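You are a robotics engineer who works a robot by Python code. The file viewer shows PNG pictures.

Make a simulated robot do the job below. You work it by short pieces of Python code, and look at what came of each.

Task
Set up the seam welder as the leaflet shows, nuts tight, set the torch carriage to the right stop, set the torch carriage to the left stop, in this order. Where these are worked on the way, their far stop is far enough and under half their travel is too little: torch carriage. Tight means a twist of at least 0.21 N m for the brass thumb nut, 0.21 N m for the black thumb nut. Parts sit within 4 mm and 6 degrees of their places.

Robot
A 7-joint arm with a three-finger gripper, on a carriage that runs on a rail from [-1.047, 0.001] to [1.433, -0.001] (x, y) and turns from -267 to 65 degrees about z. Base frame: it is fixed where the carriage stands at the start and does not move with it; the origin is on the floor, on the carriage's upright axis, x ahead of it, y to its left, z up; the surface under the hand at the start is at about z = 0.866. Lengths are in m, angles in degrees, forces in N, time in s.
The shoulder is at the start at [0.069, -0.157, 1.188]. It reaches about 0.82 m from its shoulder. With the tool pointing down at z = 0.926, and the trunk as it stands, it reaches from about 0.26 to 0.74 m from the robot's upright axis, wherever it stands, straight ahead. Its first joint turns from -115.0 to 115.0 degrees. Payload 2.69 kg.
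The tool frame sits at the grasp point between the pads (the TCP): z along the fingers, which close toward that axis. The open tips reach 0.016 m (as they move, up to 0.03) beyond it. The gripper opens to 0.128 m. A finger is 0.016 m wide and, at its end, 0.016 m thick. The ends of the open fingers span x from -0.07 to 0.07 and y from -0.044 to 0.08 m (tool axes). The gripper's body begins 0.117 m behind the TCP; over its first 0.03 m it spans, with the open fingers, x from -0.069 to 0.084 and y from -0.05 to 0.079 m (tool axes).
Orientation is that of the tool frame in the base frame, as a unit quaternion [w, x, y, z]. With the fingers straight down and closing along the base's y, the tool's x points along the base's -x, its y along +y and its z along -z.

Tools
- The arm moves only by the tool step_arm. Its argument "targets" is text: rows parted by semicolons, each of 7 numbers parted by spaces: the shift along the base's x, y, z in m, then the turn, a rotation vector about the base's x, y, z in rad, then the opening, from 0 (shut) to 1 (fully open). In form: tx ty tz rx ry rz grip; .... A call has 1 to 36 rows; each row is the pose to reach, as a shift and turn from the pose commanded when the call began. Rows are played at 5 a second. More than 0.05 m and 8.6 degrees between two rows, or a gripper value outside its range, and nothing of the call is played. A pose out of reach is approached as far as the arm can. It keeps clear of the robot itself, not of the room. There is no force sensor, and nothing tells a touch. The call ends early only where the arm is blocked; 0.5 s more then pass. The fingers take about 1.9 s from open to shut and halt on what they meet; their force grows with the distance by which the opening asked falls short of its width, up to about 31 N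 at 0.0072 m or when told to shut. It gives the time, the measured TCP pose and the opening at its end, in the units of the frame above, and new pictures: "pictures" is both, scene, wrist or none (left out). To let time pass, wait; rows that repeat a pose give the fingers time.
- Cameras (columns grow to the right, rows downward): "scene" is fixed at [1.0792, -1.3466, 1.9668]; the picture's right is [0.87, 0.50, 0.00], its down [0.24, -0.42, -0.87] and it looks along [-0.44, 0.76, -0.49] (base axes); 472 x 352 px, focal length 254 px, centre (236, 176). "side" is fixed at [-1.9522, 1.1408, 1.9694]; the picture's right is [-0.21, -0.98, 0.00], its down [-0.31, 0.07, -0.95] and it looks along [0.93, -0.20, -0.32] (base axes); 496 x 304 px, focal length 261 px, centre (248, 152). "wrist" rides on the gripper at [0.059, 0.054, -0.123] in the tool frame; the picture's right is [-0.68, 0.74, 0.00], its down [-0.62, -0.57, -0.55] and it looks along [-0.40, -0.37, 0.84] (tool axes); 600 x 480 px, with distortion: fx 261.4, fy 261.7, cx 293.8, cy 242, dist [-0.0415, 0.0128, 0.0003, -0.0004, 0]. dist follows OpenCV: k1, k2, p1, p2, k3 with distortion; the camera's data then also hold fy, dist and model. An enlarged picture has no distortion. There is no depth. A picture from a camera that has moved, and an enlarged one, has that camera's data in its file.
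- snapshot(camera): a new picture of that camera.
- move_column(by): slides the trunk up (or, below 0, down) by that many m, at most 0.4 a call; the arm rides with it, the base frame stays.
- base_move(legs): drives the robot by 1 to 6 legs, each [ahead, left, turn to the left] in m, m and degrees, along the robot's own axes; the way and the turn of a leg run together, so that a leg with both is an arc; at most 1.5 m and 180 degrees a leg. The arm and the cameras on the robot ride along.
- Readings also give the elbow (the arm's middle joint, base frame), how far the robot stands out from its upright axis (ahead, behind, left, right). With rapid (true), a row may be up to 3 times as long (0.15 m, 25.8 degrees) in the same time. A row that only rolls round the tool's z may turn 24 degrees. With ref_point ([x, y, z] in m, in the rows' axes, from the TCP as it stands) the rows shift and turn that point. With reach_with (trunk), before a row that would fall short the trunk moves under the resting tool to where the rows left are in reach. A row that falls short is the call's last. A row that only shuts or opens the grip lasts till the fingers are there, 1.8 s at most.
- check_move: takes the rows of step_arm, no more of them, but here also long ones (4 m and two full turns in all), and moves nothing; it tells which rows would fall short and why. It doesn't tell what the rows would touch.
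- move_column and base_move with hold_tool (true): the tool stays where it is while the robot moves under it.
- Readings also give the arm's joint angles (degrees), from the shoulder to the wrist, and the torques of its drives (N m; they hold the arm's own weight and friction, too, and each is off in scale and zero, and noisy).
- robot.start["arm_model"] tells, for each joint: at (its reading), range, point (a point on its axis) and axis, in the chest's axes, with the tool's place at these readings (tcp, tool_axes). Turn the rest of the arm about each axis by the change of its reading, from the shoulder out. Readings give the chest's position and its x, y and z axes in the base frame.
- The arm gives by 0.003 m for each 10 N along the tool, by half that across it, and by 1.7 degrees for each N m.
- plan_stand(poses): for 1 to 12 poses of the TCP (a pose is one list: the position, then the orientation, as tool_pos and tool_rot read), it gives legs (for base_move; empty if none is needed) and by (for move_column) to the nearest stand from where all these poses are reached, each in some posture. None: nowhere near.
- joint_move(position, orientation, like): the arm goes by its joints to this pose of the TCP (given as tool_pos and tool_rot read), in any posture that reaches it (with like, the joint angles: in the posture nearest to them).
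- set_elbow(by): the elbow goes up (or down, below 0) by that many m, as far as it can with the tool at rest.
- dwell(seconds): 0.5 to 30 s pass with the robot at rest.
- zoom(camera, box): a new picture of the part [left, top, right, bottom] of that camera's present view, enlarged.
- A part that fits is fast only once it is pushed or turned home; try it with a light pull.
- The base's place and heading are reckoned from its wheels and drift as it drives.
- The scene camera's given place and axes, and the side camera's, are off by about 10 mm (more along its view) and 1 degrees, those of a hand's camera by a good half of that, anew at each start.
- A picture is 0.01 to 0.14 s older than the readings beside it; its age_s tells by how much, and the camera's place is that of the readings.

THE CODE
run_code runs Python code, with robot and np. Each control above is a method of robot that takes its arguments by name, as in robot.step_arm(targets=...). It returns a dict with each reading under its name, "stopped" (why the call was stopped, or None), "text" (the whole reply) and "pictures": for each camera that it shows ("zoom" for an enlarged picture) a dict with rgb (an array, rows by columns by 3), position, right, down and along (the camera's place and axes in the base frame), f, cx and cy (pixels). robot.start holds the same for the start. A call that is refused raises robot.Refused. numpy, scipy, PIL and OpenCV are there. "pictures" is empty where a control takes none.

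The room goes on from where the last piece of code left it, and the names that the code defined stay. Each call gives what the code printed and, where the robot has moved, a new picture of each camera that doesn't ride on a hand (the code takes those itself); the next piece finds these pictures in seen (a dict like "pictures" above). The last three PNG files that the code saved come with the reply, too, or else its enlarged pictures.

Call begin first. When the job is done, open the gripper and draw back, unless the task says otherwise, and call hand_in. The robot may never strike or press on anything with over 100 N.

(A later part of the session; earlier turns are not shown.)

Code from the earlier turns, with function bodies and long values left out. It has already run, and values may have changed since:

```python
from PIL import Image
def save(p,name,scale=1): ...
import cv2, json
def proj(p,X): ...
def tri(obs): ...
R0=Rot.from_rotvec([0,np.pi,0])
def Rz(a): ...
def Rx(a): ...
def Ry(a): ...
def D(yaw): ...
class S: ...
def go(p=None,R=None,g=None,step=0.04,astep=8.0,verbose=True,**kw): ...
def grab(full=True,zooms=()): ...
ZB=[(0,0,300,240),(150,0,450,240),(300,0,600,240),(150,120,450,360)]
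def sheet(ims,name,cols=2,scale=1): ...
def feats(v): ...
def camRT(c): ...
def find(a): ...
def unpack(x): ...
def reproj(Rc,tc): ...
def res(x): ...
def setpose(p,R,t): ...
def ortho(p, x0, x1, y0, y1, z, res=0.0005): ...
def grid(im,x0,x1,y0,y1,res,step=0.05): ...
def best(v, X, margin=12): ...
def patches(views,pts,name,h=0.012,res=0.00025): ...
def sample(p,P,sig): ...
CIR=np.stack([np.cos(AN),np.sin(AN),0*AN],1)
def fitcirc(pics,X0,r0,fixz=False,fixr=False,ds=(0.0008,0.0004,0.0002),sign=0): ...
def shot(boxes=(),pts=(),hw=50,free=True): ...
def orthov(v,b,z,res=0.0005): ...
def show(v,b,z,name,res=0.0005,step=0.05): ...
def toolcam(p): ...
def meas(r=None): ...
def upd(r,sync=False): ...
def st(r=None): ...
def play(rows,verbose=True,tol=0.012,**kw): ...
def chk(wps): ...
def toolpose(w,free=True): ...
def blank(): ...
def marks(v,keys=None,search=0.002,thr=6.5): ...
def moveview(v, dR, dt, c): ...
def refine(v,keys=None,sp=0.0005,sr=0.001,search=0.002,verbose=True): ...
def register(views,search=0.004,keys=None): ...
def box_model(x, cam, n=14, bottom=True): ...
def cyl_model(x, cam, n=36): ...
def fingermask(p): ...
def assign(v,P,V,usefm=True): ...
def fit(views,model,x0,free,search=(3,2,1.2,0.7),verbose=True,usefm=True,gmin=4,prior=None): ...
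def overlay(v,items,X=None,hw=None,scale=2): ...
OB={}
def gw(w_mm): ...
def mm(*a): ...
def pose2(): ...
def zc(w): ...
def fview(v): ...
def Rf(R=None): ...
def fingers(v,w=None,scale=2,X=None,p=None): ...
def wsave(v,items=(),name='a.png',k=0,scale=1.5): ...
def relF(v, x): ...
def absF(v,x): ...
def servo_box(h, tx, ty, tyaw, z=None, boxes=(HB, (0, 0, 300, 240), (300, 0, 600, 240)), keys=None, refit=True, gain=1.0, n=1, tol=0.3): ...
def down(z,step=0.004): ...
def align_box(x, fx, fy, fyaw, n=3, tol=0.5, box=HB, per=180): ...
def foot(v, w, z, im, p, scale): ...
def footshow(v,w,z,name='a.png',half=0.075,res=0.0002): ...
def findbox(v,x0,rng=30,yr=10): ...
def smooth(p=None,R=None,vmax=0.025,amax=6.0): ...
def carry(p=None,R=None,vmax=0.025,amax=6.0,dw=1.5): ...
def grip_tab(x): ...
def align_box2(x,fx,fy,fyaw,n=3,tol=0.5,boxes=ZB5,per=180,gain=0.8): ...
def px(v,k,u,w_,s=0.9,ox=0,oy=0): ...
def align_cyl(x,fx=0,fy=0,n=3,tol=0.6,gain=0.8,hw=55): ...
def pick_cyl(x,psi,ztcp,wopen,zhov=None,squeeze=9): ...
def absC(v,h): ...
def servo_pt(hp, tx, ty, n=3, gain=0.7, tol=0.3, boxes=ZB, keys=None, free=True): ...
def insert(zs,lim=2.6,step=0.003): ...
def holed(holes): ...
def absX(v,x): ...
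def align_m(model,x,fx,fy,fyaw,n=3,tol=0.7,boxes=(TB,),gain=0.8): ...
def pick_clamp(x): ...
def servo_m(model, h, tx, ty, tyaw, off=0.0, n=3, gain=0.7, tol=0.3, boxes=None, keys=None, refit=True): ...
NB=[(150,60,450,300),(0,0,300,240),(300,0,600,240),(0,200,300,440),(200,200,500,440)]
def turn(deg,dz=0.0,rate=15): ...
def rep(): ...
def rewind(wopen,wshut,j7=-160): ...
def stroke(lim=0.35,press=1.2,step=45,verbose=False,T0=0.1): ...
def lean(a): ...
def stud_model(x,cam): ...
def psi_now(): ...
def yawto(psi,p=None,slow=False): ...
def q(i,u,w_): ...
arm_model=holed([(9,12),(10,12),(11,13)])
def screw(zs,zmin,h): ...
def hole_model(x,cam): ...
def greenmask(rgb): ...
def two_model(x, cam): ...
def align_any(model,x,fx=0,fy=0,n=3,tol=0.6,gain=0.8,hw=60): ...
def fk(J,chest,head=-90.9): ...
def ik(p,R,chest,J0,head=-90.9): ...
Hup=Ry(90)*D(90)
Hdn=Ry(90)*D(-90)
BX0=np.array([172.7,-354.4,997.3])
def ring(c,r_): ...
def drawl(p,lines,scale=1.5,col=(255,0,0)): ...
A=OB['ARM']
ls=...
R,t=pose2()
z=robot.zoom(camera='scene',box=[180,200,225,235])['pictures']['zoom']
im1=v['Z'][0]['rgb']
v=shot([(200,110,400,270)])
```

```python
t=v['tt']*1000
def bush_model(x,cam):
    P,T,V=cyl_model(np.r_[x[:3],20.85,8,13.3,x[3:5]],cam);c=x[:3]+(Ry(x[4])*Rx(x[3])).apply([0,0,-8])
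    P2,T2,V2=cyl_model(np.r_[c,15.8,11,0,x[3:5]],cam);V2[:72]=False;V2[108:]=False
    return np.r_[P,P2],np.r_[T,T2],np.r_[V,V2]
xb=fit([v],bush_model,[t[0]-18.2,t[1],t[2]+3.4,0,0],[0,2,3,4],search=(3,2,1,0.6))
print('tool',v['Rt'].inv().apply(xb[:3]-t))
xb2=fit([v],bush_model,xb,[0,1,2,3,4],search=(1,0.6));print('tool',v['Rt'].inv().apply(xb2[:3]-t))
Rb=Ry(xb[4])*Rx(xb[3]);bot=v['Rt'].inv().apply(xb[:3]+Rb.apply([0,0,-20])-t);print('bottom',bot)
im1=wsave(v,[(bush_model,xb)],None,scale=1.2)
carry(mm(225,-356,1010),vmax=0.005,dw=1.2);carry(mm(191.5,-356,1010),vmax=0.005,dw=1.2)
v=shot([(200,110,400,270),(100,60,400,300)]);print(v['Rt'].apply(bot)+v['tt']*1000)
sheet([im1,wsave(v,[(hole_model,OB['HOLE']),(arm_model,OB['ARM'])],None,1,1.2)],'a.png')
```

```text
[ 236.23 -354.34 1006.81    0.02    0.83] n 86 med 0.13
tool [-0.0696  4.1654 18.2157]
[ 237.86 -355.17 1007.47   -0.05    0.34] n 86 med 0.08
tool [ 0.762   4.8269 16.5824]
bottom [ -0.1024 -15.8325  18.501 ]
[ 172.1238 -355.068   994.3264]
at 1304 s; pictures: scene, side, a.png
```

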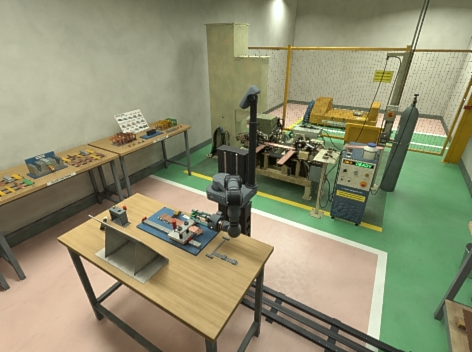

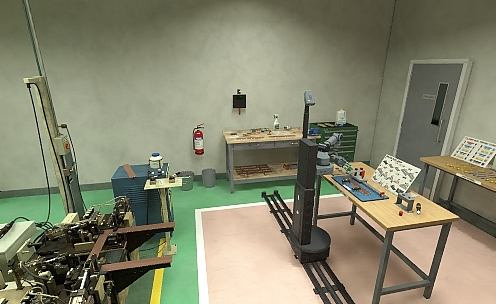

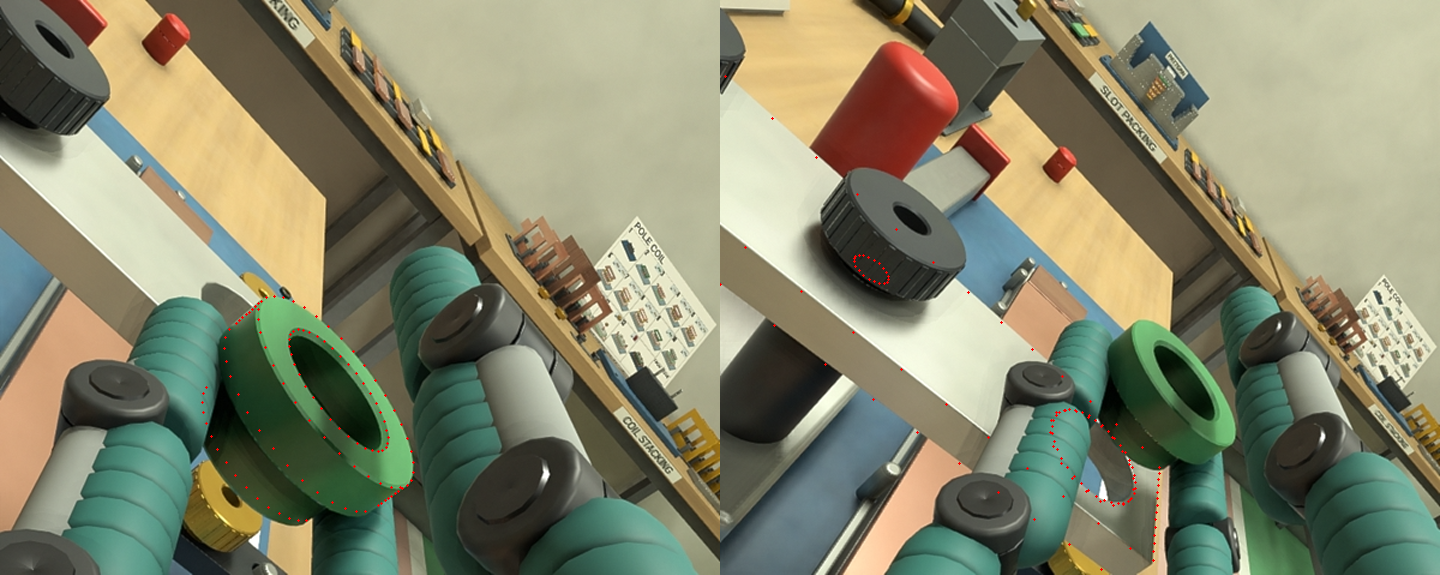

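```python
go(S.p+mm(0.6,0.4,0),verbose=False)
for z in [1007,1004,1002,1000,998.5,997]:
    go(np.r_[S.p[:2],z/1000],step=0.002,verbose=False);R,t=pose2();b=R.apply(bot)+t*1000;print(z,np.round(t*1000,1),np.round(b,1),S.last['joint torques'][2:6],S.last['gripper_width'])
    if t[2]*1000-z>1.3: break
v=shot([(200,110,400,270),(100,60,400,300)],free=False);wsave(v,[(hole_model,OB['HOLE'])],k=0,scale=1.5)
```

```text
1007 [ 191.8 -353.  1006.5] [ 173.3 -353.   990.7] [-11.64, 1.82, 0.63, 1.85] 0.0369
1004 [ 191.8 -353.5 1003.6] [ 173.2 -353.4  987.8] [-12.05, 1.83, 0.53, 1.84] 0.0369
1002 [ 191.3 -354.2 1001.9] [ 172.8 -354.2  986.1] [-11.69, 2.03, 0.56, 1.82] 0.0369
1000 [ 191.  -354.3 1000.4] [ 172.5 -354.3  984.6] [-12.14, 2.24, 0.6, 1.89] 0.0369
998.5 [ 191.6 -353.6  998.9] [ 173.1 -353.6  983.1] [-11.72, 1.72, 0.62, 1.45] 0.0369
997 [ 191.6 -353.7  998.8] [ 173.1 -353.7  983.1] [-10.54, 0.91, 0.7, 0.05] 0.0369
at 1308 s; pictures: scene, side, a.png
```

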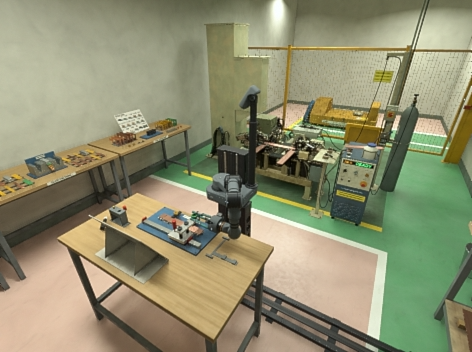

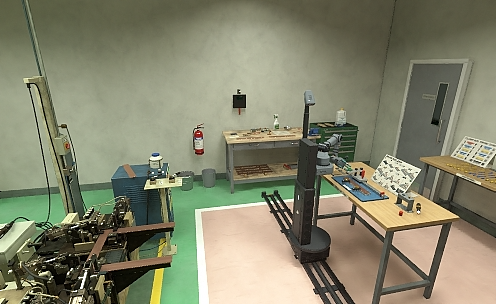

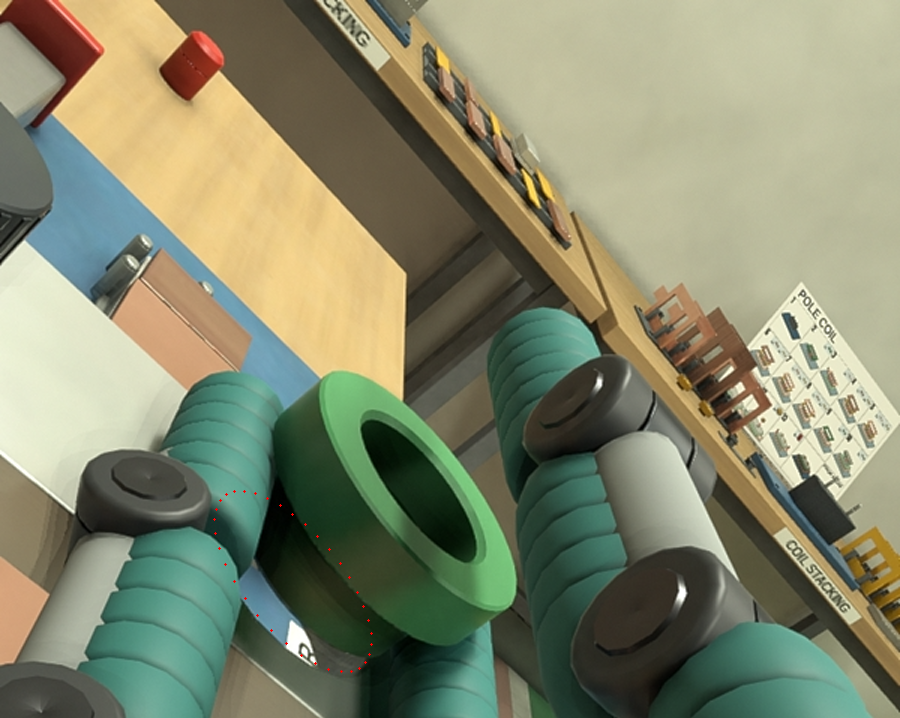

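```python
go(S.p+mm(-0.2,-0.7,2.8),verbose=False);R,t=pose2();print(np.round(R.apply(bot)+t*1000,1))
for w_,dz in [(40.5,0.7),(44,0.9),(47.5,0.9),(51,0.9),(55,1.0)]:
    go(S.p+mm(0,0,dz),g=gw(w_),verbose=False);R,t=pose2();print(w_,np.round(t*1000,1),S.last['gripper_width'])
v=shot([(200,110,400,270)]);im1=v['Z'][0]['rgb']
go(S.p+mm(0,0,5),step=0.003,verbose=False);go(S.p+mm(60,0,0),step=0.01,verbose=False);go(S.p+mm(0,0,30),step=0.015,verbose=False)
v=shot(pts=[mm(172.8,-354.6,982)],hw=50);sheet([im1,v['Z'][0]['rgb']],'a.png')
```

```text
[ 173.  -353.7  983. ]
40.5 [ 191.4 -353.7  999.4] 0.0406
44 [ 191.3 -354.  1001.4] 0.0443
47.5 [ 190.9 -354.7 1002.1] 0.0469
51 [ 191.8 -353.8 1002.2] 0.0512
55 [ 192.  -353.4 1003.4] 0.0553
at 1315 s; pictures: scene, side, a.png
```

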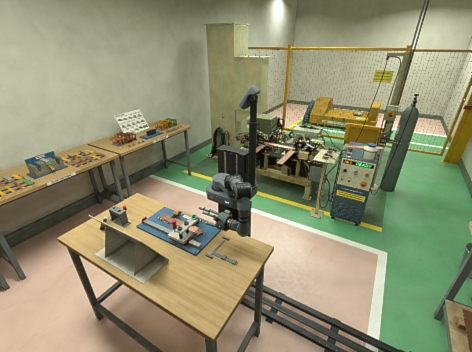

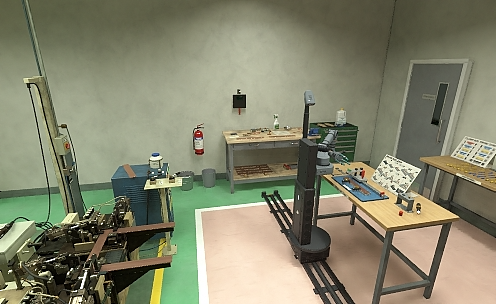

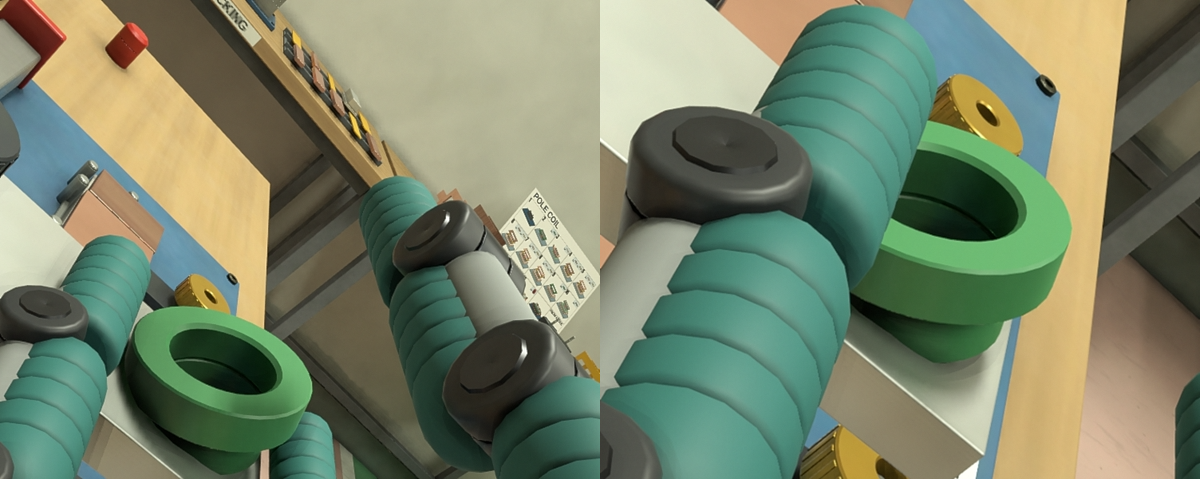

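```python
go(mm(290,-354,1070),verbose=False)
go(R=Rx(-90)*Hup,verbose=False);go(R=Hdn,verbose=False)
go(mm(320,-370,1110),Ry(45)*D(-90),verbose=False);go(mm(300,-370,1120),D(-90),g=1.0)
KV=[]
for p,ps in [(mm(230,-354,1060),-137),(mm(175,-340,1070),-47),(mm(150,-354,1070),43)]:
    yawto(ps,p);u=shot(ZB[:3],pts=[mm(172.8,-356,987)],hw=45);refine(u);KV.append(u)
xb=fit(KV,bush_model,[172.8,-361,991,25,0],[0,1,2,3,4],search=(5,4,3,2,1,0.6))
sheet([wsave(u,[(bush_model,xb)],None,3,0.8) for u in KV],'a.png',cols=3)
```

```text
t 1324.8 pos [ 299.4 -368.1 1119.5] err [-0.6  1.9 -0.5] rerr [ 0.1 -0.2  0.1] w 0.1276 J [-66  75  -3 117 -22  78 -32]
 refine n 3 dt [-0.76  0.97  0.16] dr [ 0.02  0.03 -0.04] rms 0.075
 refine n 7 dt [-0.4  -0.55 -0.25] dr [ 0.   -0.01  0.01] rms 0.029
 refine n 2 dt [ 0.41  0.18 -0.15] dr [ 0.01 -0.02  0.01] rms 0.019
[ 172.33 -357.61  991.98   46.77   -5.89] n 183 med 0.19
at 1338 s; pictures: scene, side, a.png
```

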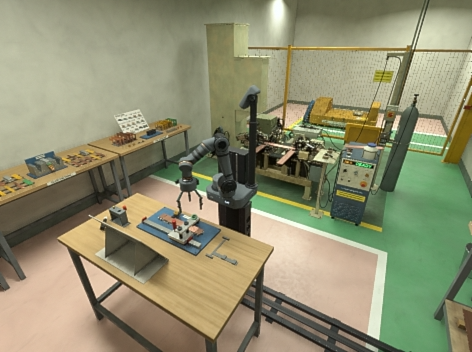

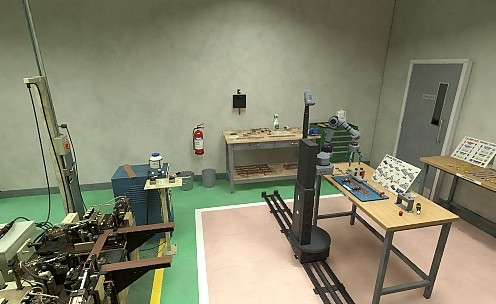

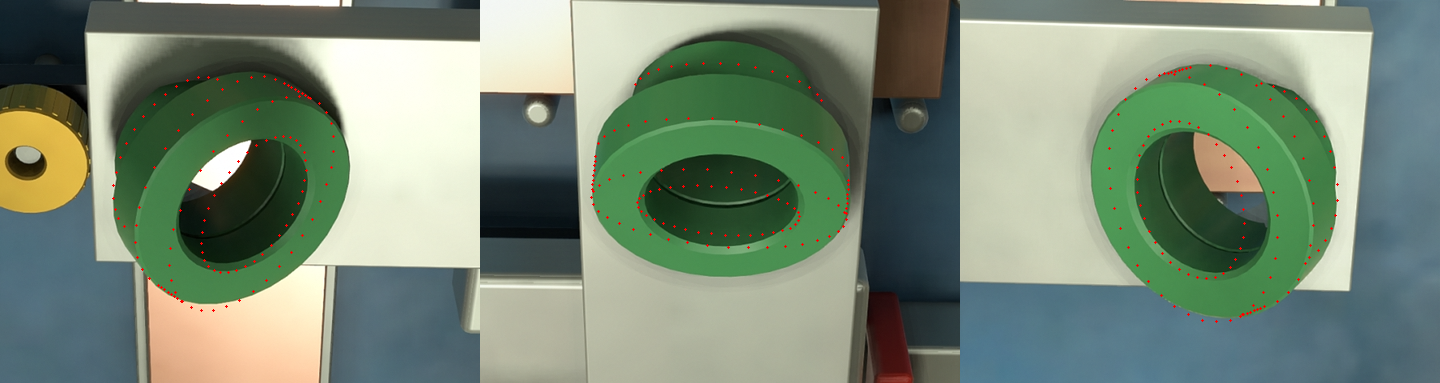

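```python
c,e=tri([(KV[0]['Z'][3],243/0.8,204/0.8),(KV[1]['Z'][3],(722-480)/0.8,203/0.8),(KV[2]['Z'][3],(1198-960)/0.8,203/0.8)]);print(c*1000,e)
for a in (25,32):
    xb=fit(KV,bush_model,np.r_[c*1000,a,0],[0,1,2,3,4],search=(2,1.5,1,0.6))
sheet([wsave(u,[(bush_model,xb)],None,3,0.8) for u in KV],'a.png',cols=3)
Rb=Ry(xb[4])*Rx(xb[3])
for nm,p_ in dict(sleeve_front=[0,15.8,-20],sleeve_back=[0,-15.8,-20],flange_front_top=[0,20.85,0],flange_back_bot=[0,-20.85,-8],flange_back_top=[0,-20.85,0]).items(): print(nm,np.round(xb[:3]+Rb.apply(p_),1))
```

```text
[ 172.7337 -355.8143  992.0955] [0.0004, 0.0001, 0.0003]
[ 172.72 -355.65  991.92   29.6     0.41] n 310 med 0.17
[ 172.72 -355.65  991.92   29.6     0.42] n 309 med 0.17
sleeve_front [ 172.6 -332.   982.3]
sleeve_back [ 172.5 -359.5  966.7]
flange_front_top [ 172.8 -337.5 1002.2]
flange_back_bot [ 172.6 -369.8  974.7]
flange_back_top [ 172.6 -373.8  981.6]
at 1338 s; pictures: a.png
```

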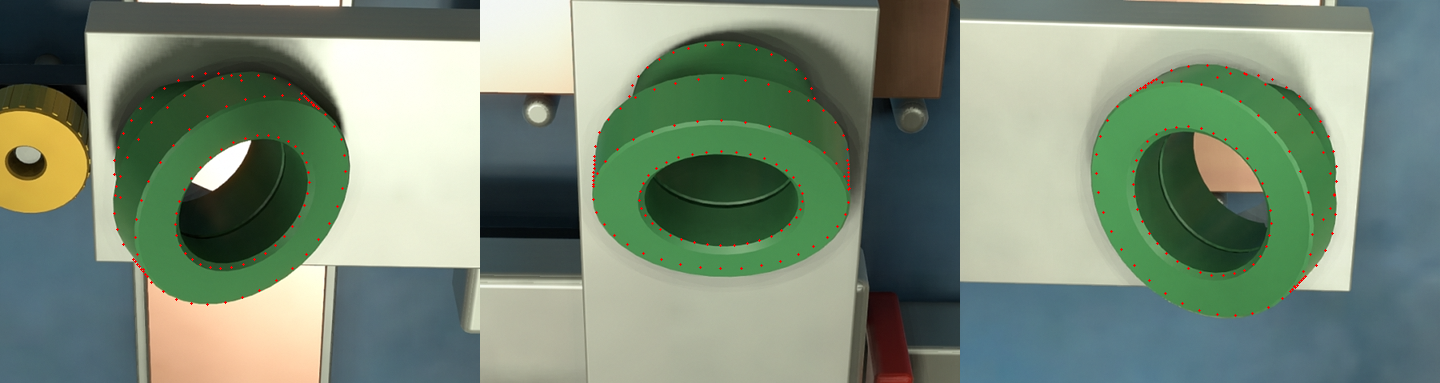

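```python
Rb=Rx(xb[3]);Rg=Rb*D(0);pg=(xb[:3]+Rb.apply([0,16.7,19.4]))/1000;print(pg)
yawto(0,mm(173,-345,1075));go(g=gw(60),verbose=False)
go(pg+Rb.apply(mm(0,0,45)),Rg,step=0.02,verbose=False);go(pg+Rb.apply(mm(0,0,18)),step=0.008)
def inF(v,x):
    Rw=v['Rt']*R0.inv();c=Rw.inv().apply(x[:3]-v['tt']*1000);n=(Rw.inv()*Ry(x[4])*Rx(x[3])).apply([0,0,1]);return np.r_[c,np.degrees(-np.arcsin(n[1])),np.degrees(np.arctan2(n[0],n[2]))]
for it in range(2):
    v=shot([(200,120,380,264)]+ZB[:3]);refine(v);f=fit([fview(v)],bush_model,inF(v,xb),[0,1],search=(2,1,0.6));d=np.r_[f[0],f[1]+16.7,0];print(inF(v,xb),d)
    if np.linalg.norm(d)<0.6: break
    go(S.p+Rb.apply(d*0.8/1000),verbose=False)
dz=-19.4-f[2];go(S.p-Rb.apply(mm(0,0,dz)),step=0.004);R,t=pose2();print(t*1000,pg*1000)
go(g=gw(54.5),verbose=False);go(g=gw(45))
v=shot([(200,140,380,284)],free=False);f=fit([fview(v)],bush_model,[0,-16.7,-19.4,0,0],[0,1,3,4],search=(2,1,0.6));wsave(fview(v),[(bush_model,f)],scale=1.2)
```

```text
[ 0.1727 -0.3507  1.017 ]
t 1351.6 pos [ 172.  -359.7 1031.7] err [-0.7 -0.1 -1. ] rerr [ 0.1 -0.1  0.1] w 0.0599 J [ -40   60   25  112  -35   85 -130]
 refine n 3 dt [0.37 0.15 0.22] dr [ 0.01 -0.02  0.02] rms 0.024
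[ -0.87 -16.82 -36.01  -0.1    0.45] n 104 med 0.10
[ -0.7242 -17.0051 -36.0147  -0.0975   0.448 ] [-0.8732 -0.1244  0.    ]
 refine n 3 dt [0.45 0.08 0.14] dr [ 0.   -0.01  0.01] rms 0.012
[ -0.64 -16.92 -36.13  -0.06   0.44] n 103 med 0.10
[ -0.4809 -17.0216 -36.1288  -0.0648   0.4352] [-0.6386 -0.2155  0.    ]
t 1353.7 pos [ 170.8 -349.7 1017.7] err [-0.7  1.9 -0.3] rerr [ 0.1 -0.1  0.1] w 0.0599 J [ -41   62   26  114  -34   80 -128]
[ 171.0652 -350.3687 1016.9886] [ 172.7164 -350.7125 1017.0346]
t 1354.8 pos [ 170.9 -349.8 1017.6] err [-0.6  1.8 -0.4] rerr [ 0.1 -0.1  0.1] w 0.0482 J [ -41   62   26  114  -34   80 -128]
[ -0.65 -16.55 -19.4    1.54   2.45] n 76 med 0.11
at 1355 s; pictures: scene, side, a.png
```

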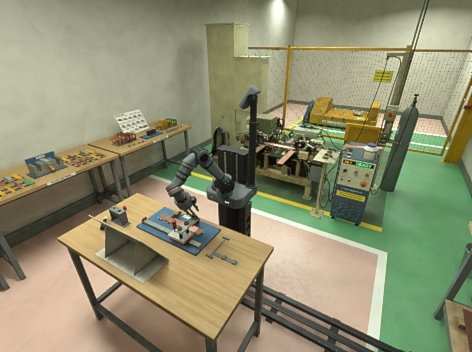

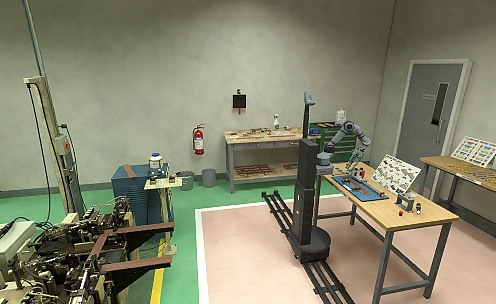

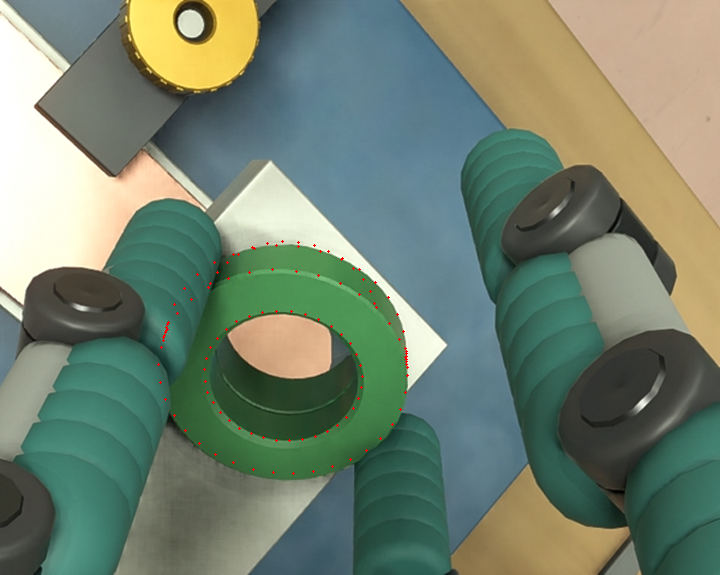

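```python
carry(S.p+mm(0,0,16),vmax=0.003,dw=1.2)
cF_=np.array([0,-16.7,-19.4]);c=S.p+Rf().apply(cF_)/1000;n=8
play([(c-Rx(xb[3]*(1-i/n)).apply(cF_)/1000,Rx(xb[3]*(1-i/n))*D(0),S.g) for i in range(1,n+1)])
BB=[(200,140,380,284)]+ZB[:3]
v=shot(BB);refine(v);f=fit([fview(v)],bush_model,[0,-16.7,-19.4,0,0],[0,1,3,4],search=(2,1,0.6));f2=fit([fview(v)],bush_model,f*[0,1,1,1,1],[1,2,3,4],search=(1,0.6))
a=fit([v],arm_model,OB['ARM'],[0],search=(2,1,0.6));print(v['tt']*1000)
wsave(v,[(bush_model,np.r_[absC(v,f[:3]),f[3:]]),(arm_model,a)],scale=1.5)
```

```text
t 1359.0 pos [ 171.9 -337.7 1028.7] err [0.4 2.1 0.4] rerr [-0.2  0.   0.1] w 0.0482 J [ -45   84    0  139  -12   47 -141]
 refine n 2 dt [ 0.71 -0.35 -0.16] dr [-0.01 -0.02  0.03] rms 0.026
[ -0.73 -16.68 -19.4    0.46   3.51] n 81 med 0.11
[ -0.   -17.11 -20.95   1.76   0.88] n 80 med 0.11
[ 171.85 -415.78  977.07   89.39  175.84   49.32   11.5     0.      0.    -72.04  -13.91   61.04    4.4    16.73] n 69 med 0.11
[ 172.605  -338.9092 1028.3076]
at 1359 s; pictures: scene, side, a.png
```

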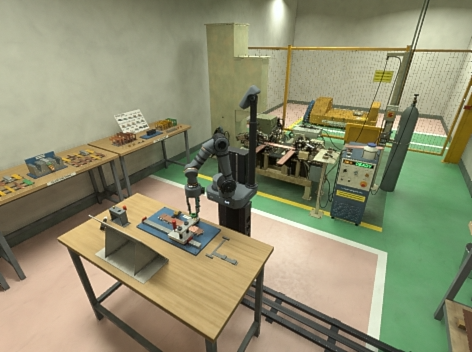

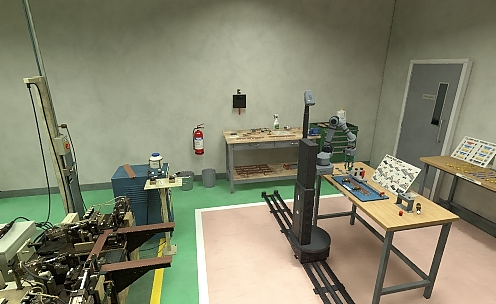

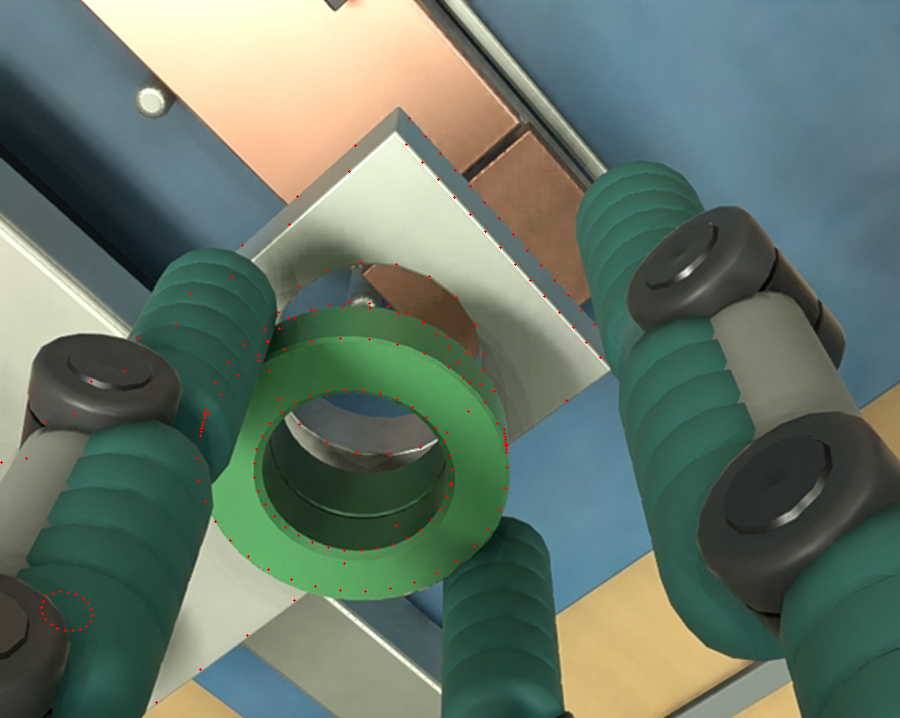

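```python
st()
r=robot.snapshot(camera='wrist')
from PIL import Image
Image.fromarray(r['pictures']['wrist']['rgb']).resize((1200,960)).save('w.png')
```

```text
t 1359.0 pos [ 171.9 -337.7 1028.7] err [0.4 2.1 0.4] rerr [-0.2  0.   0.1] w 0.0482 J [ -45   84    0  139  -12   47 -141]
at 1359 s; pictures: w.png
```

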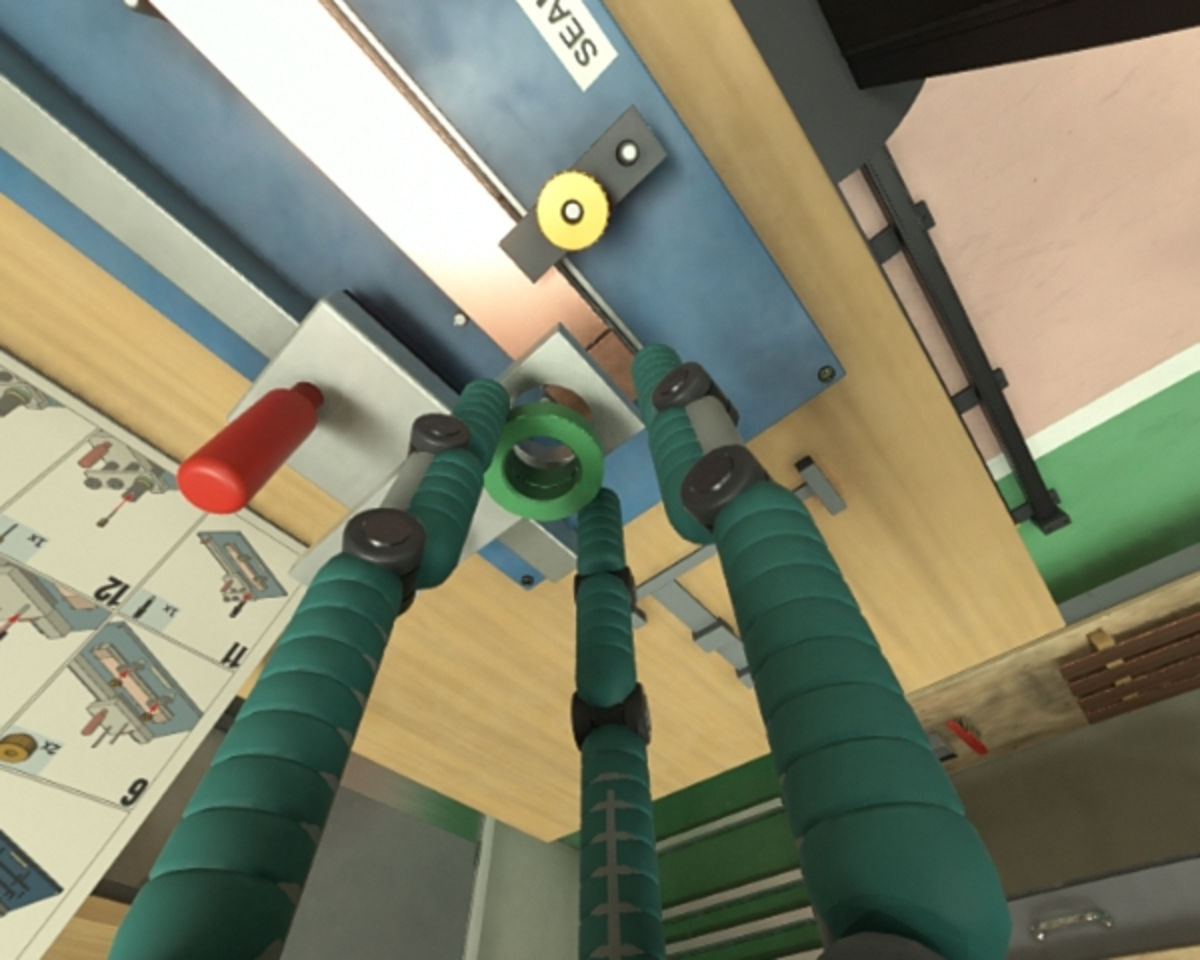

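```python
print(OB['HOLE'], NB, BB)
hp=np.array([-0.3,-16.6,-40.3])
v=servo_pt(hp,172.6,-354.65,boxes=[BB] if np.ndim(BB)==1 else BB)
hb=np.array([-0.3,-16.9,-20.3,0,0.])
hb=fit([fview(v)],bush_model,hb,[0,1,2],search=(2,1,0.6))
print(hb)
wsave(fview(v),[(bush_model,hb)],'a.png',0,2)
```

```text
[ 172.8187 -354.6487  977.8264   16.5102] [(150, 60, 450, 300), (0, 0, 300, 240), (300, 0, 600, 240), (0, 200, 300, 440), (200, 200, 500, 440)] [(200, 140, 380, 284), (0, 0, 300, 240), (150, 0, 450, 240), (300, 0, 600, 240)]
 refine n 2 dt [ 0.71 -0.35 -0.17] dr [-0.01 -0.02  0.02] rms 0.025
pt [ 172.33 -355.64  988.05] d [0.27 0.99] tilt [0.   0.19]
pt [ 171.57 -354.88  987.54] d [1.03 0.23] tilt [-0.02  0.09]
pt [ 172.21 -354.34  987.57] d [ 0.39 -0.31] tilt [-0.04  0.01]
[ -1.02 -16.23 -17.82   0.     0.  ] n 79 med 0.08
[ -1.015  -16.227  -17.8201   0.       0.    ]
at 1360 s; pictures: scene, side, a.png
```

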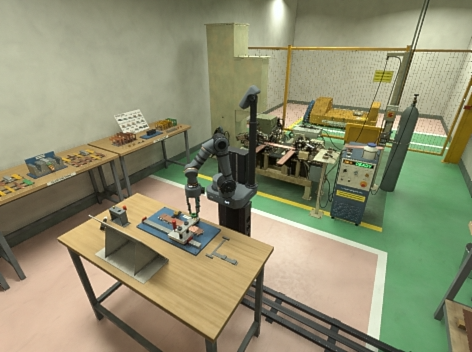

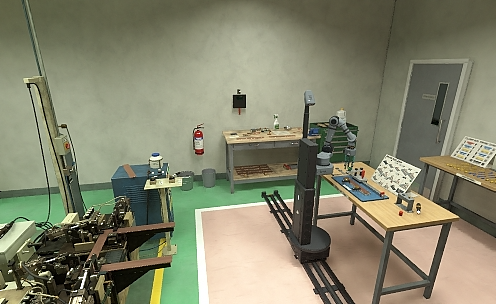

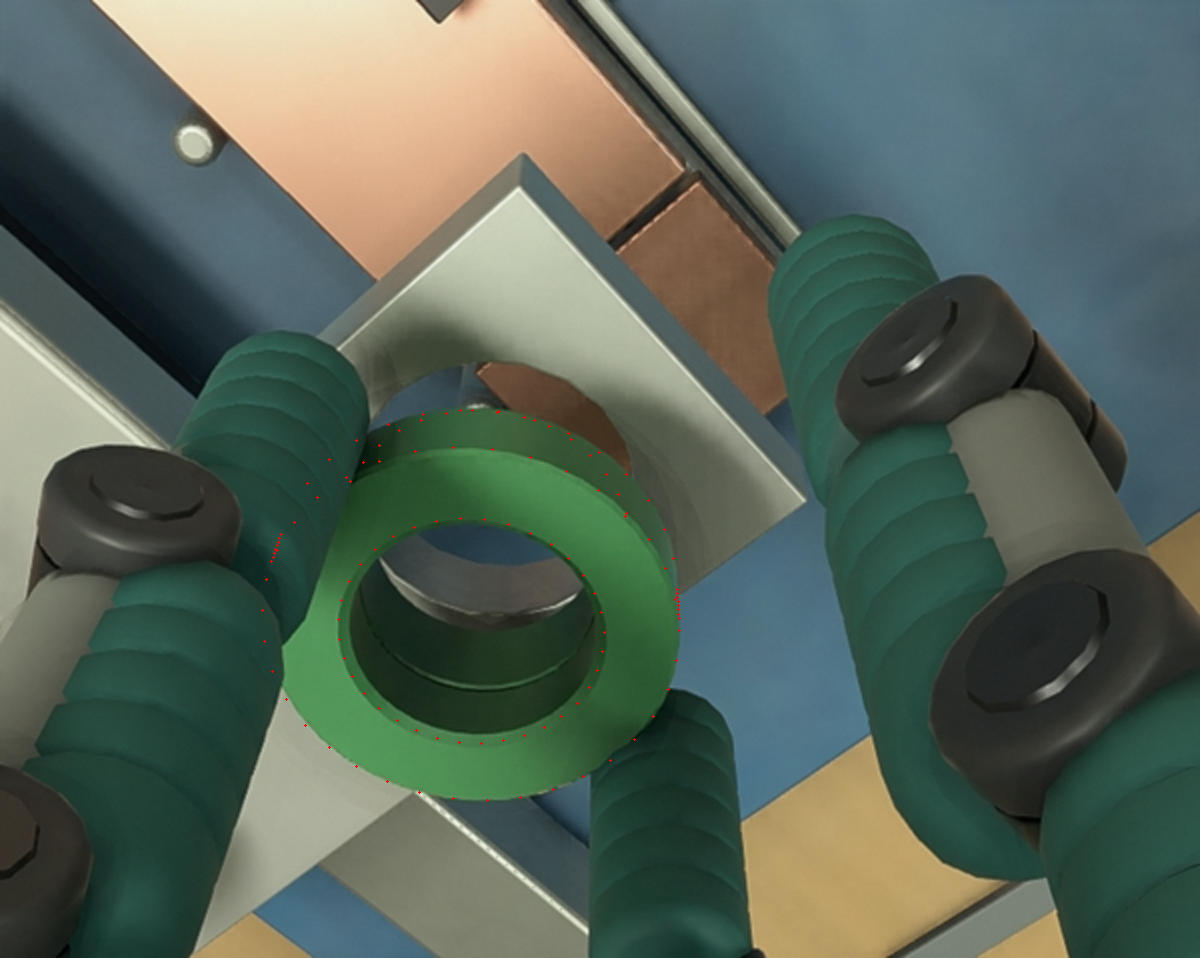

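```python
ims=[]
for zs in ([1021,1018],[1015,1013]):
    ok,z=insert(zs,lim=2.0)
    v=shot(BB,free=False)
    h2=fit([fview(v)],bush_model,hb.copy(),[0,1,2,3,4],search=(2,1,0.6))
    ims.append(wsave(fview(v),[(bush_model,h2)],None,0,1.2))
    if not ok: break
Image.fromarray(np.hstack(ims)).save('a.png')
```

```text
z 1021.0 xy [ 172.2 -337.6] dz -0.2 tq -6.92 w 0.0482
  z 1018.0 xy [ 173.2 -338. ] dz -0.1 tq -7.47 w 0.0482
[ -1.54 -15.74 -17.44   2.25   3.57] n 82 med 0.08
  z 1015.0 xy [ 171.8 -337.7] dz -0.7 tq -7.5 w 0.0482
  z 1013.0 xy [ 172.5 -337.3] dz -0.2 tq -6.92 w 0.0482
[ -1.4  -15.78 -16.91   0.57   1.42] n 81 med 0.06
at 1363 s; pictures: scene, side, a.png
```

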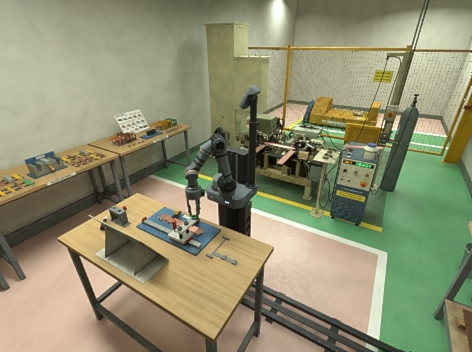

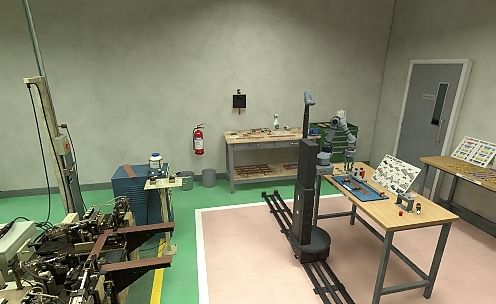

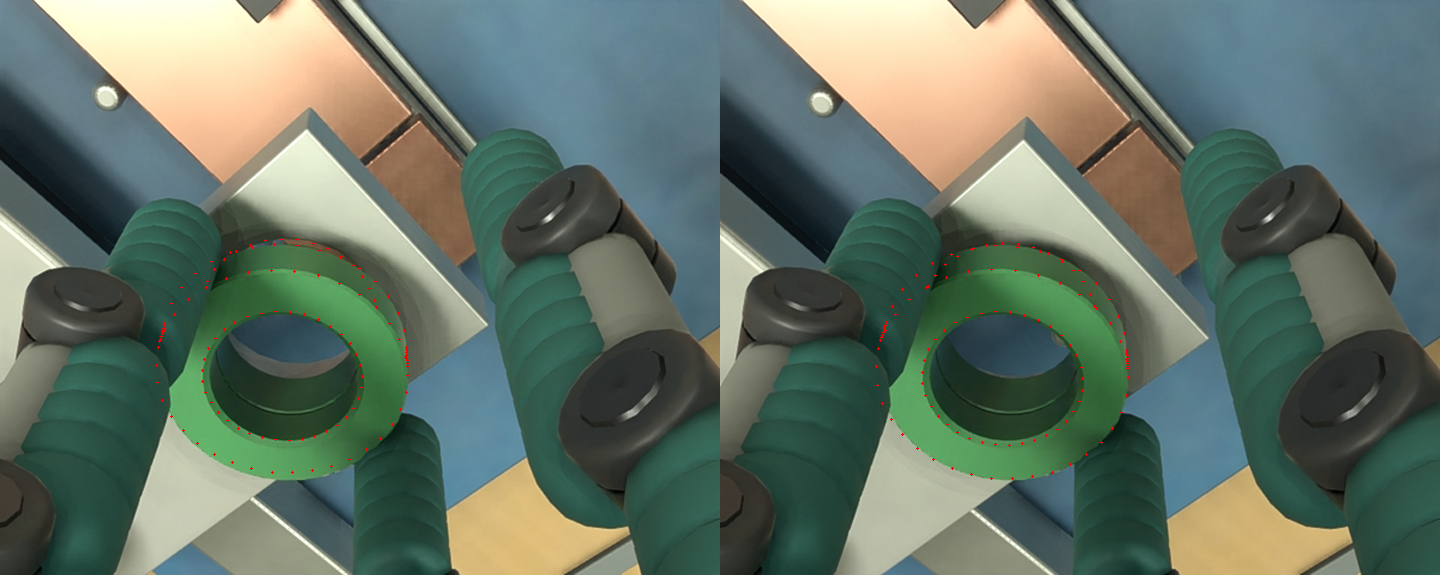

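```python
ok,z=insert([1010.5,1008.2],lim=1.8)
v=shot(BB,free=False)
h2=fit([fview(v)],bush_model,hb.copy(),[0,1,2,3,4],search=(2,1,0.6))
im1=wsave(fview(v),[(bush_model,h2)],None,0,1.2)
if ok:
    go(g=gw(57)); robot.dwell(seconds=0.5)
    go(S.p+np.array([0,0,0.02]),step=0.005)
    v=shot(BB);refine(v)
    xb=fit([v],bush_model,np.array([172.6,-354.6,985.5,0,0.]),[0,1,2],search=(3,2,1,0.6))
    im2=wsave(v,[(bush_model,xb)],None,0,1.2)
    Image.fromarray(np.hstack([im1,im2])).save('a.png')
else: Image.fromarray(im1).save('a.png')
```

```text
z 1010.5 xy [ 173.  -336.9] dz -0.2 tq -7.28 w 0.0482
  z 1008.2 xy [ 173.2 -337.3] dz -0.2 tq -7.24 w 0.0482
[ -1.35 -15.89 -17.74   1.7    3.8 ] n 79 med 0.07
t 1364.2 pos [ 173.1 -337.3 1008. ] err [ 0.4  1.9 -0.2] rerr [-0.   0.   0.1] w 0.0569 J [ -47   86    4  140  -11   42 -140]
t 1365.9 pos [ 172.3 -337.2 1027.2] err [-0.4  2.  -1. ] rerr [-0.   0.   0.1] w 0.0569 J [ -47   85    0  138  -13   48 -142]
 refine n 2 dt [ 0.58 -0.3  -0.01] dr [-0.01 -0.02  0.02] rms 0.018
[ 172.13 -354.46  988.07    0.      0.  ] n 97 med 0.07
at 1366 s; pictures: scene, side, a.png
```

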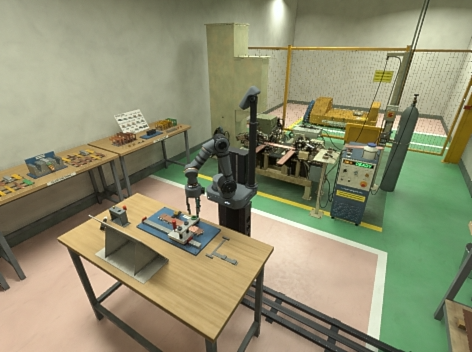

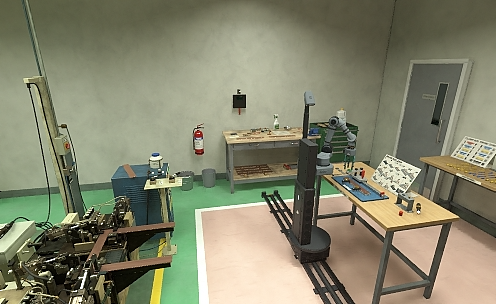

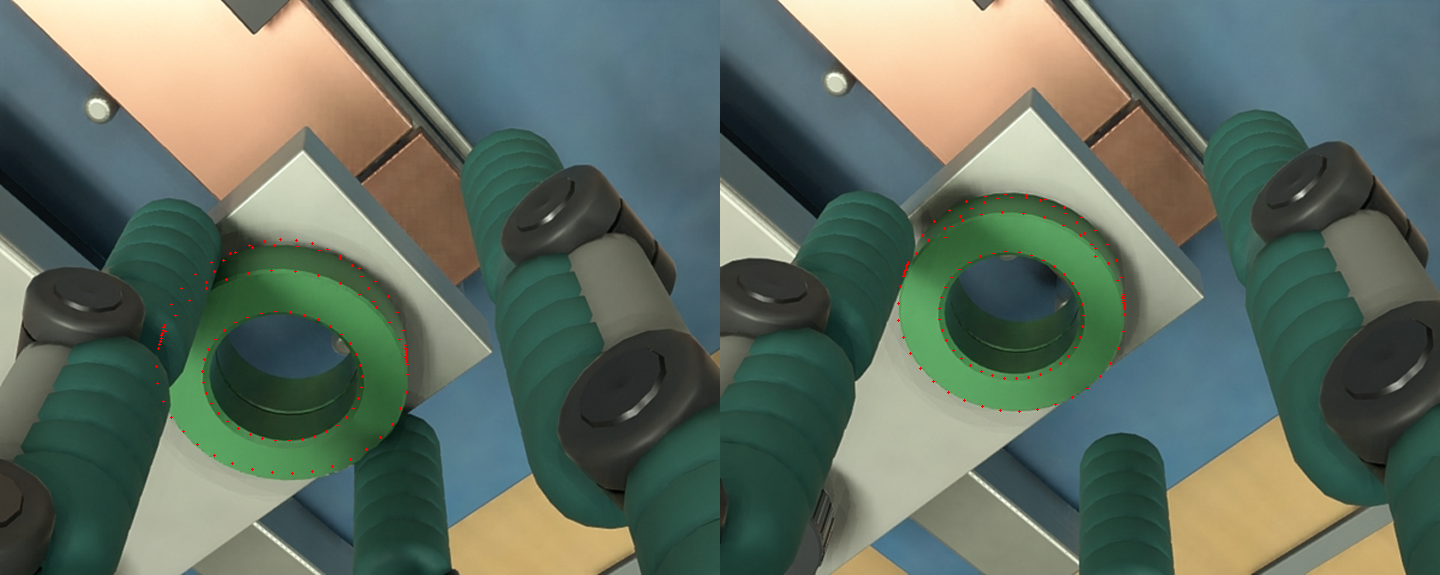

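```python
go(mm(172,-340,1060),step=0.02,verbose=False); go(g=1,verbose=False)
BV=[]
for (p,psi) in [((172,-340,1060),0),((235,-390,1050),0),((235,-340,1050),-45),((172,-340,1060),-90)]:
    print(chk([(mm(*p),D(psi))]))
```

```text
every row is in reach
every row is in reach
every row is in reach
every row is in reach
every row is in reach
every row is in reach
every row is in reach
every row is in reach
at 1368 s; pictures: scene, side
```

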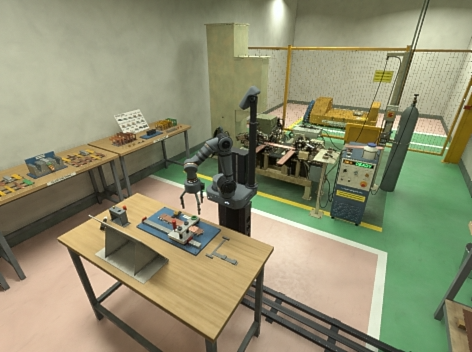

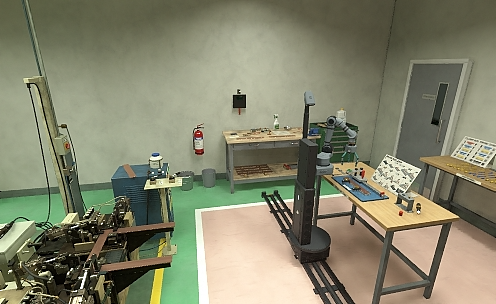

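```python
BP=np.array([0.1726,-0.3546,0.9855])
def vw(hw=45):
    v=shot([ZB[0],(0,0,300,240),(300,0,600,240)],pts=[BP],hw=hw);v['Z']=[v['Z'][-1]]+v['Z'][:-1];refine(v);return v
BV=[vw()]
yawto(-90,mm(172,-340,1060));BV.append(vw())
go(mm(255,-310,1060),verbose=False);go(mm(255,-310,990),verbose=False);BV.append(vw(35))
def bush2(x,cam):
    P,T,V=cyl_model(np.r_[x[:3],x[5],x[6],x[7],x[3:5]],cam);return P,T,V
xb=fit(BV,bush2,np.array([172.6,-354.6,986,0,0.,21,8,13.3]),range(8),search=(2,1,0.6))
Image.fromarray(np.hstack([wsave(v,[(bush2,xb)],None,0,1.0) for v in BV])).save('a.png')
```

```text
refine n 3 dt [ 0.4  -0.08 -0.02] dr [-0.   -0.01  0.04] rms 0.015
 refine n 3 dt [-0.38 -0.43  0.18] dr [-0.    0.02  0.04] rms 0.027
no marks
[ 172.64 -355.05  986.39   -0.27    0.01   20.94    8.98   12.54] n 295 med 0.08
at 1372 s; pictures: scene, side, a.png
```

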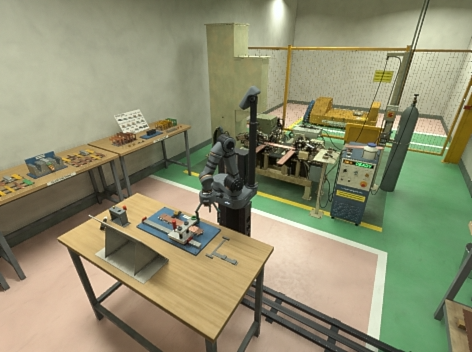

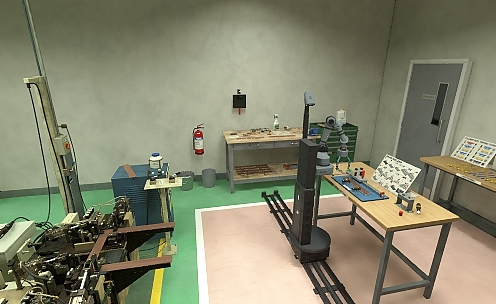

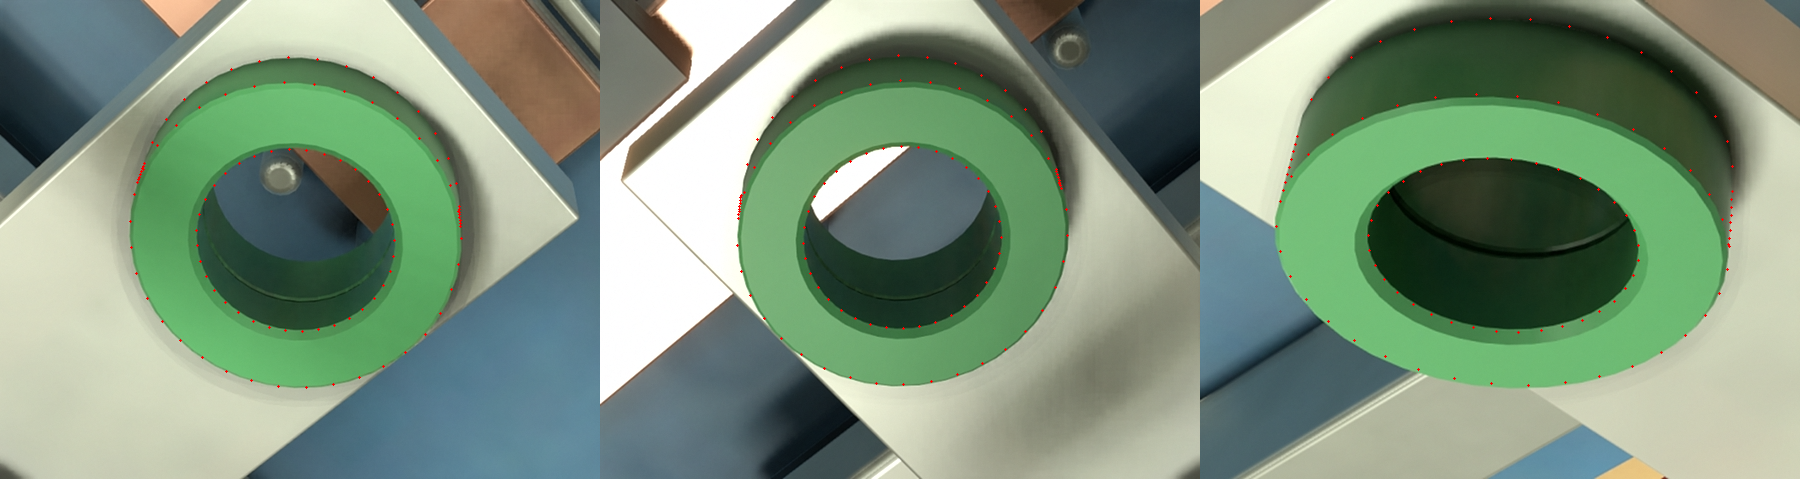

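```python
OB['BUSH']=xb.copy()
go(mm(255,-310,1130),verbose=False)
yawto(0,mm(190,-420,1140));st()
print(S.last.keys())
blank()
```

```text
t 1376.6 pos [ 189.6 -418.7 1139.8] err [-0.4  1.3 -0.2] rerr [ 0.3 -0.  -0. ] w 0.1281 J [ -51   76    4  103  -25   87 -141]
dict_keys(['stopped', 'text', 'time', 'tool_pos', 'tool_rot', 'gripper_width', 'joint angles', 'joint torques', 'elbow', "joints allow a turn about the tool's z of", 'trunk travel left (down, up)', 'robot x, y, heading', 'stands out', 'chest position', 'chest axes', 'pictures'])
at 1377 s; pictures: scene, side, a.png
```

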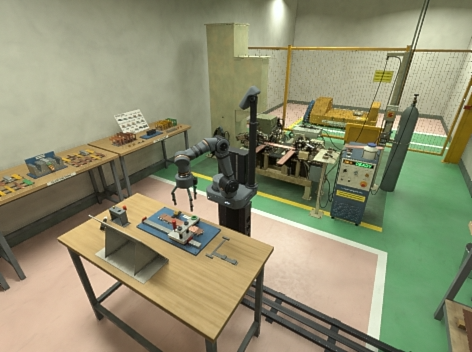

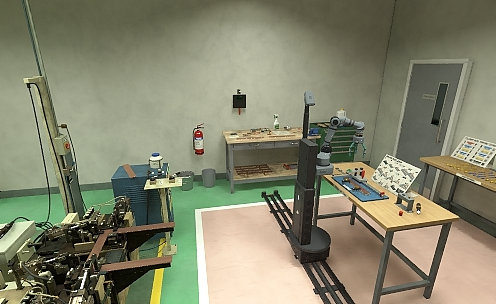

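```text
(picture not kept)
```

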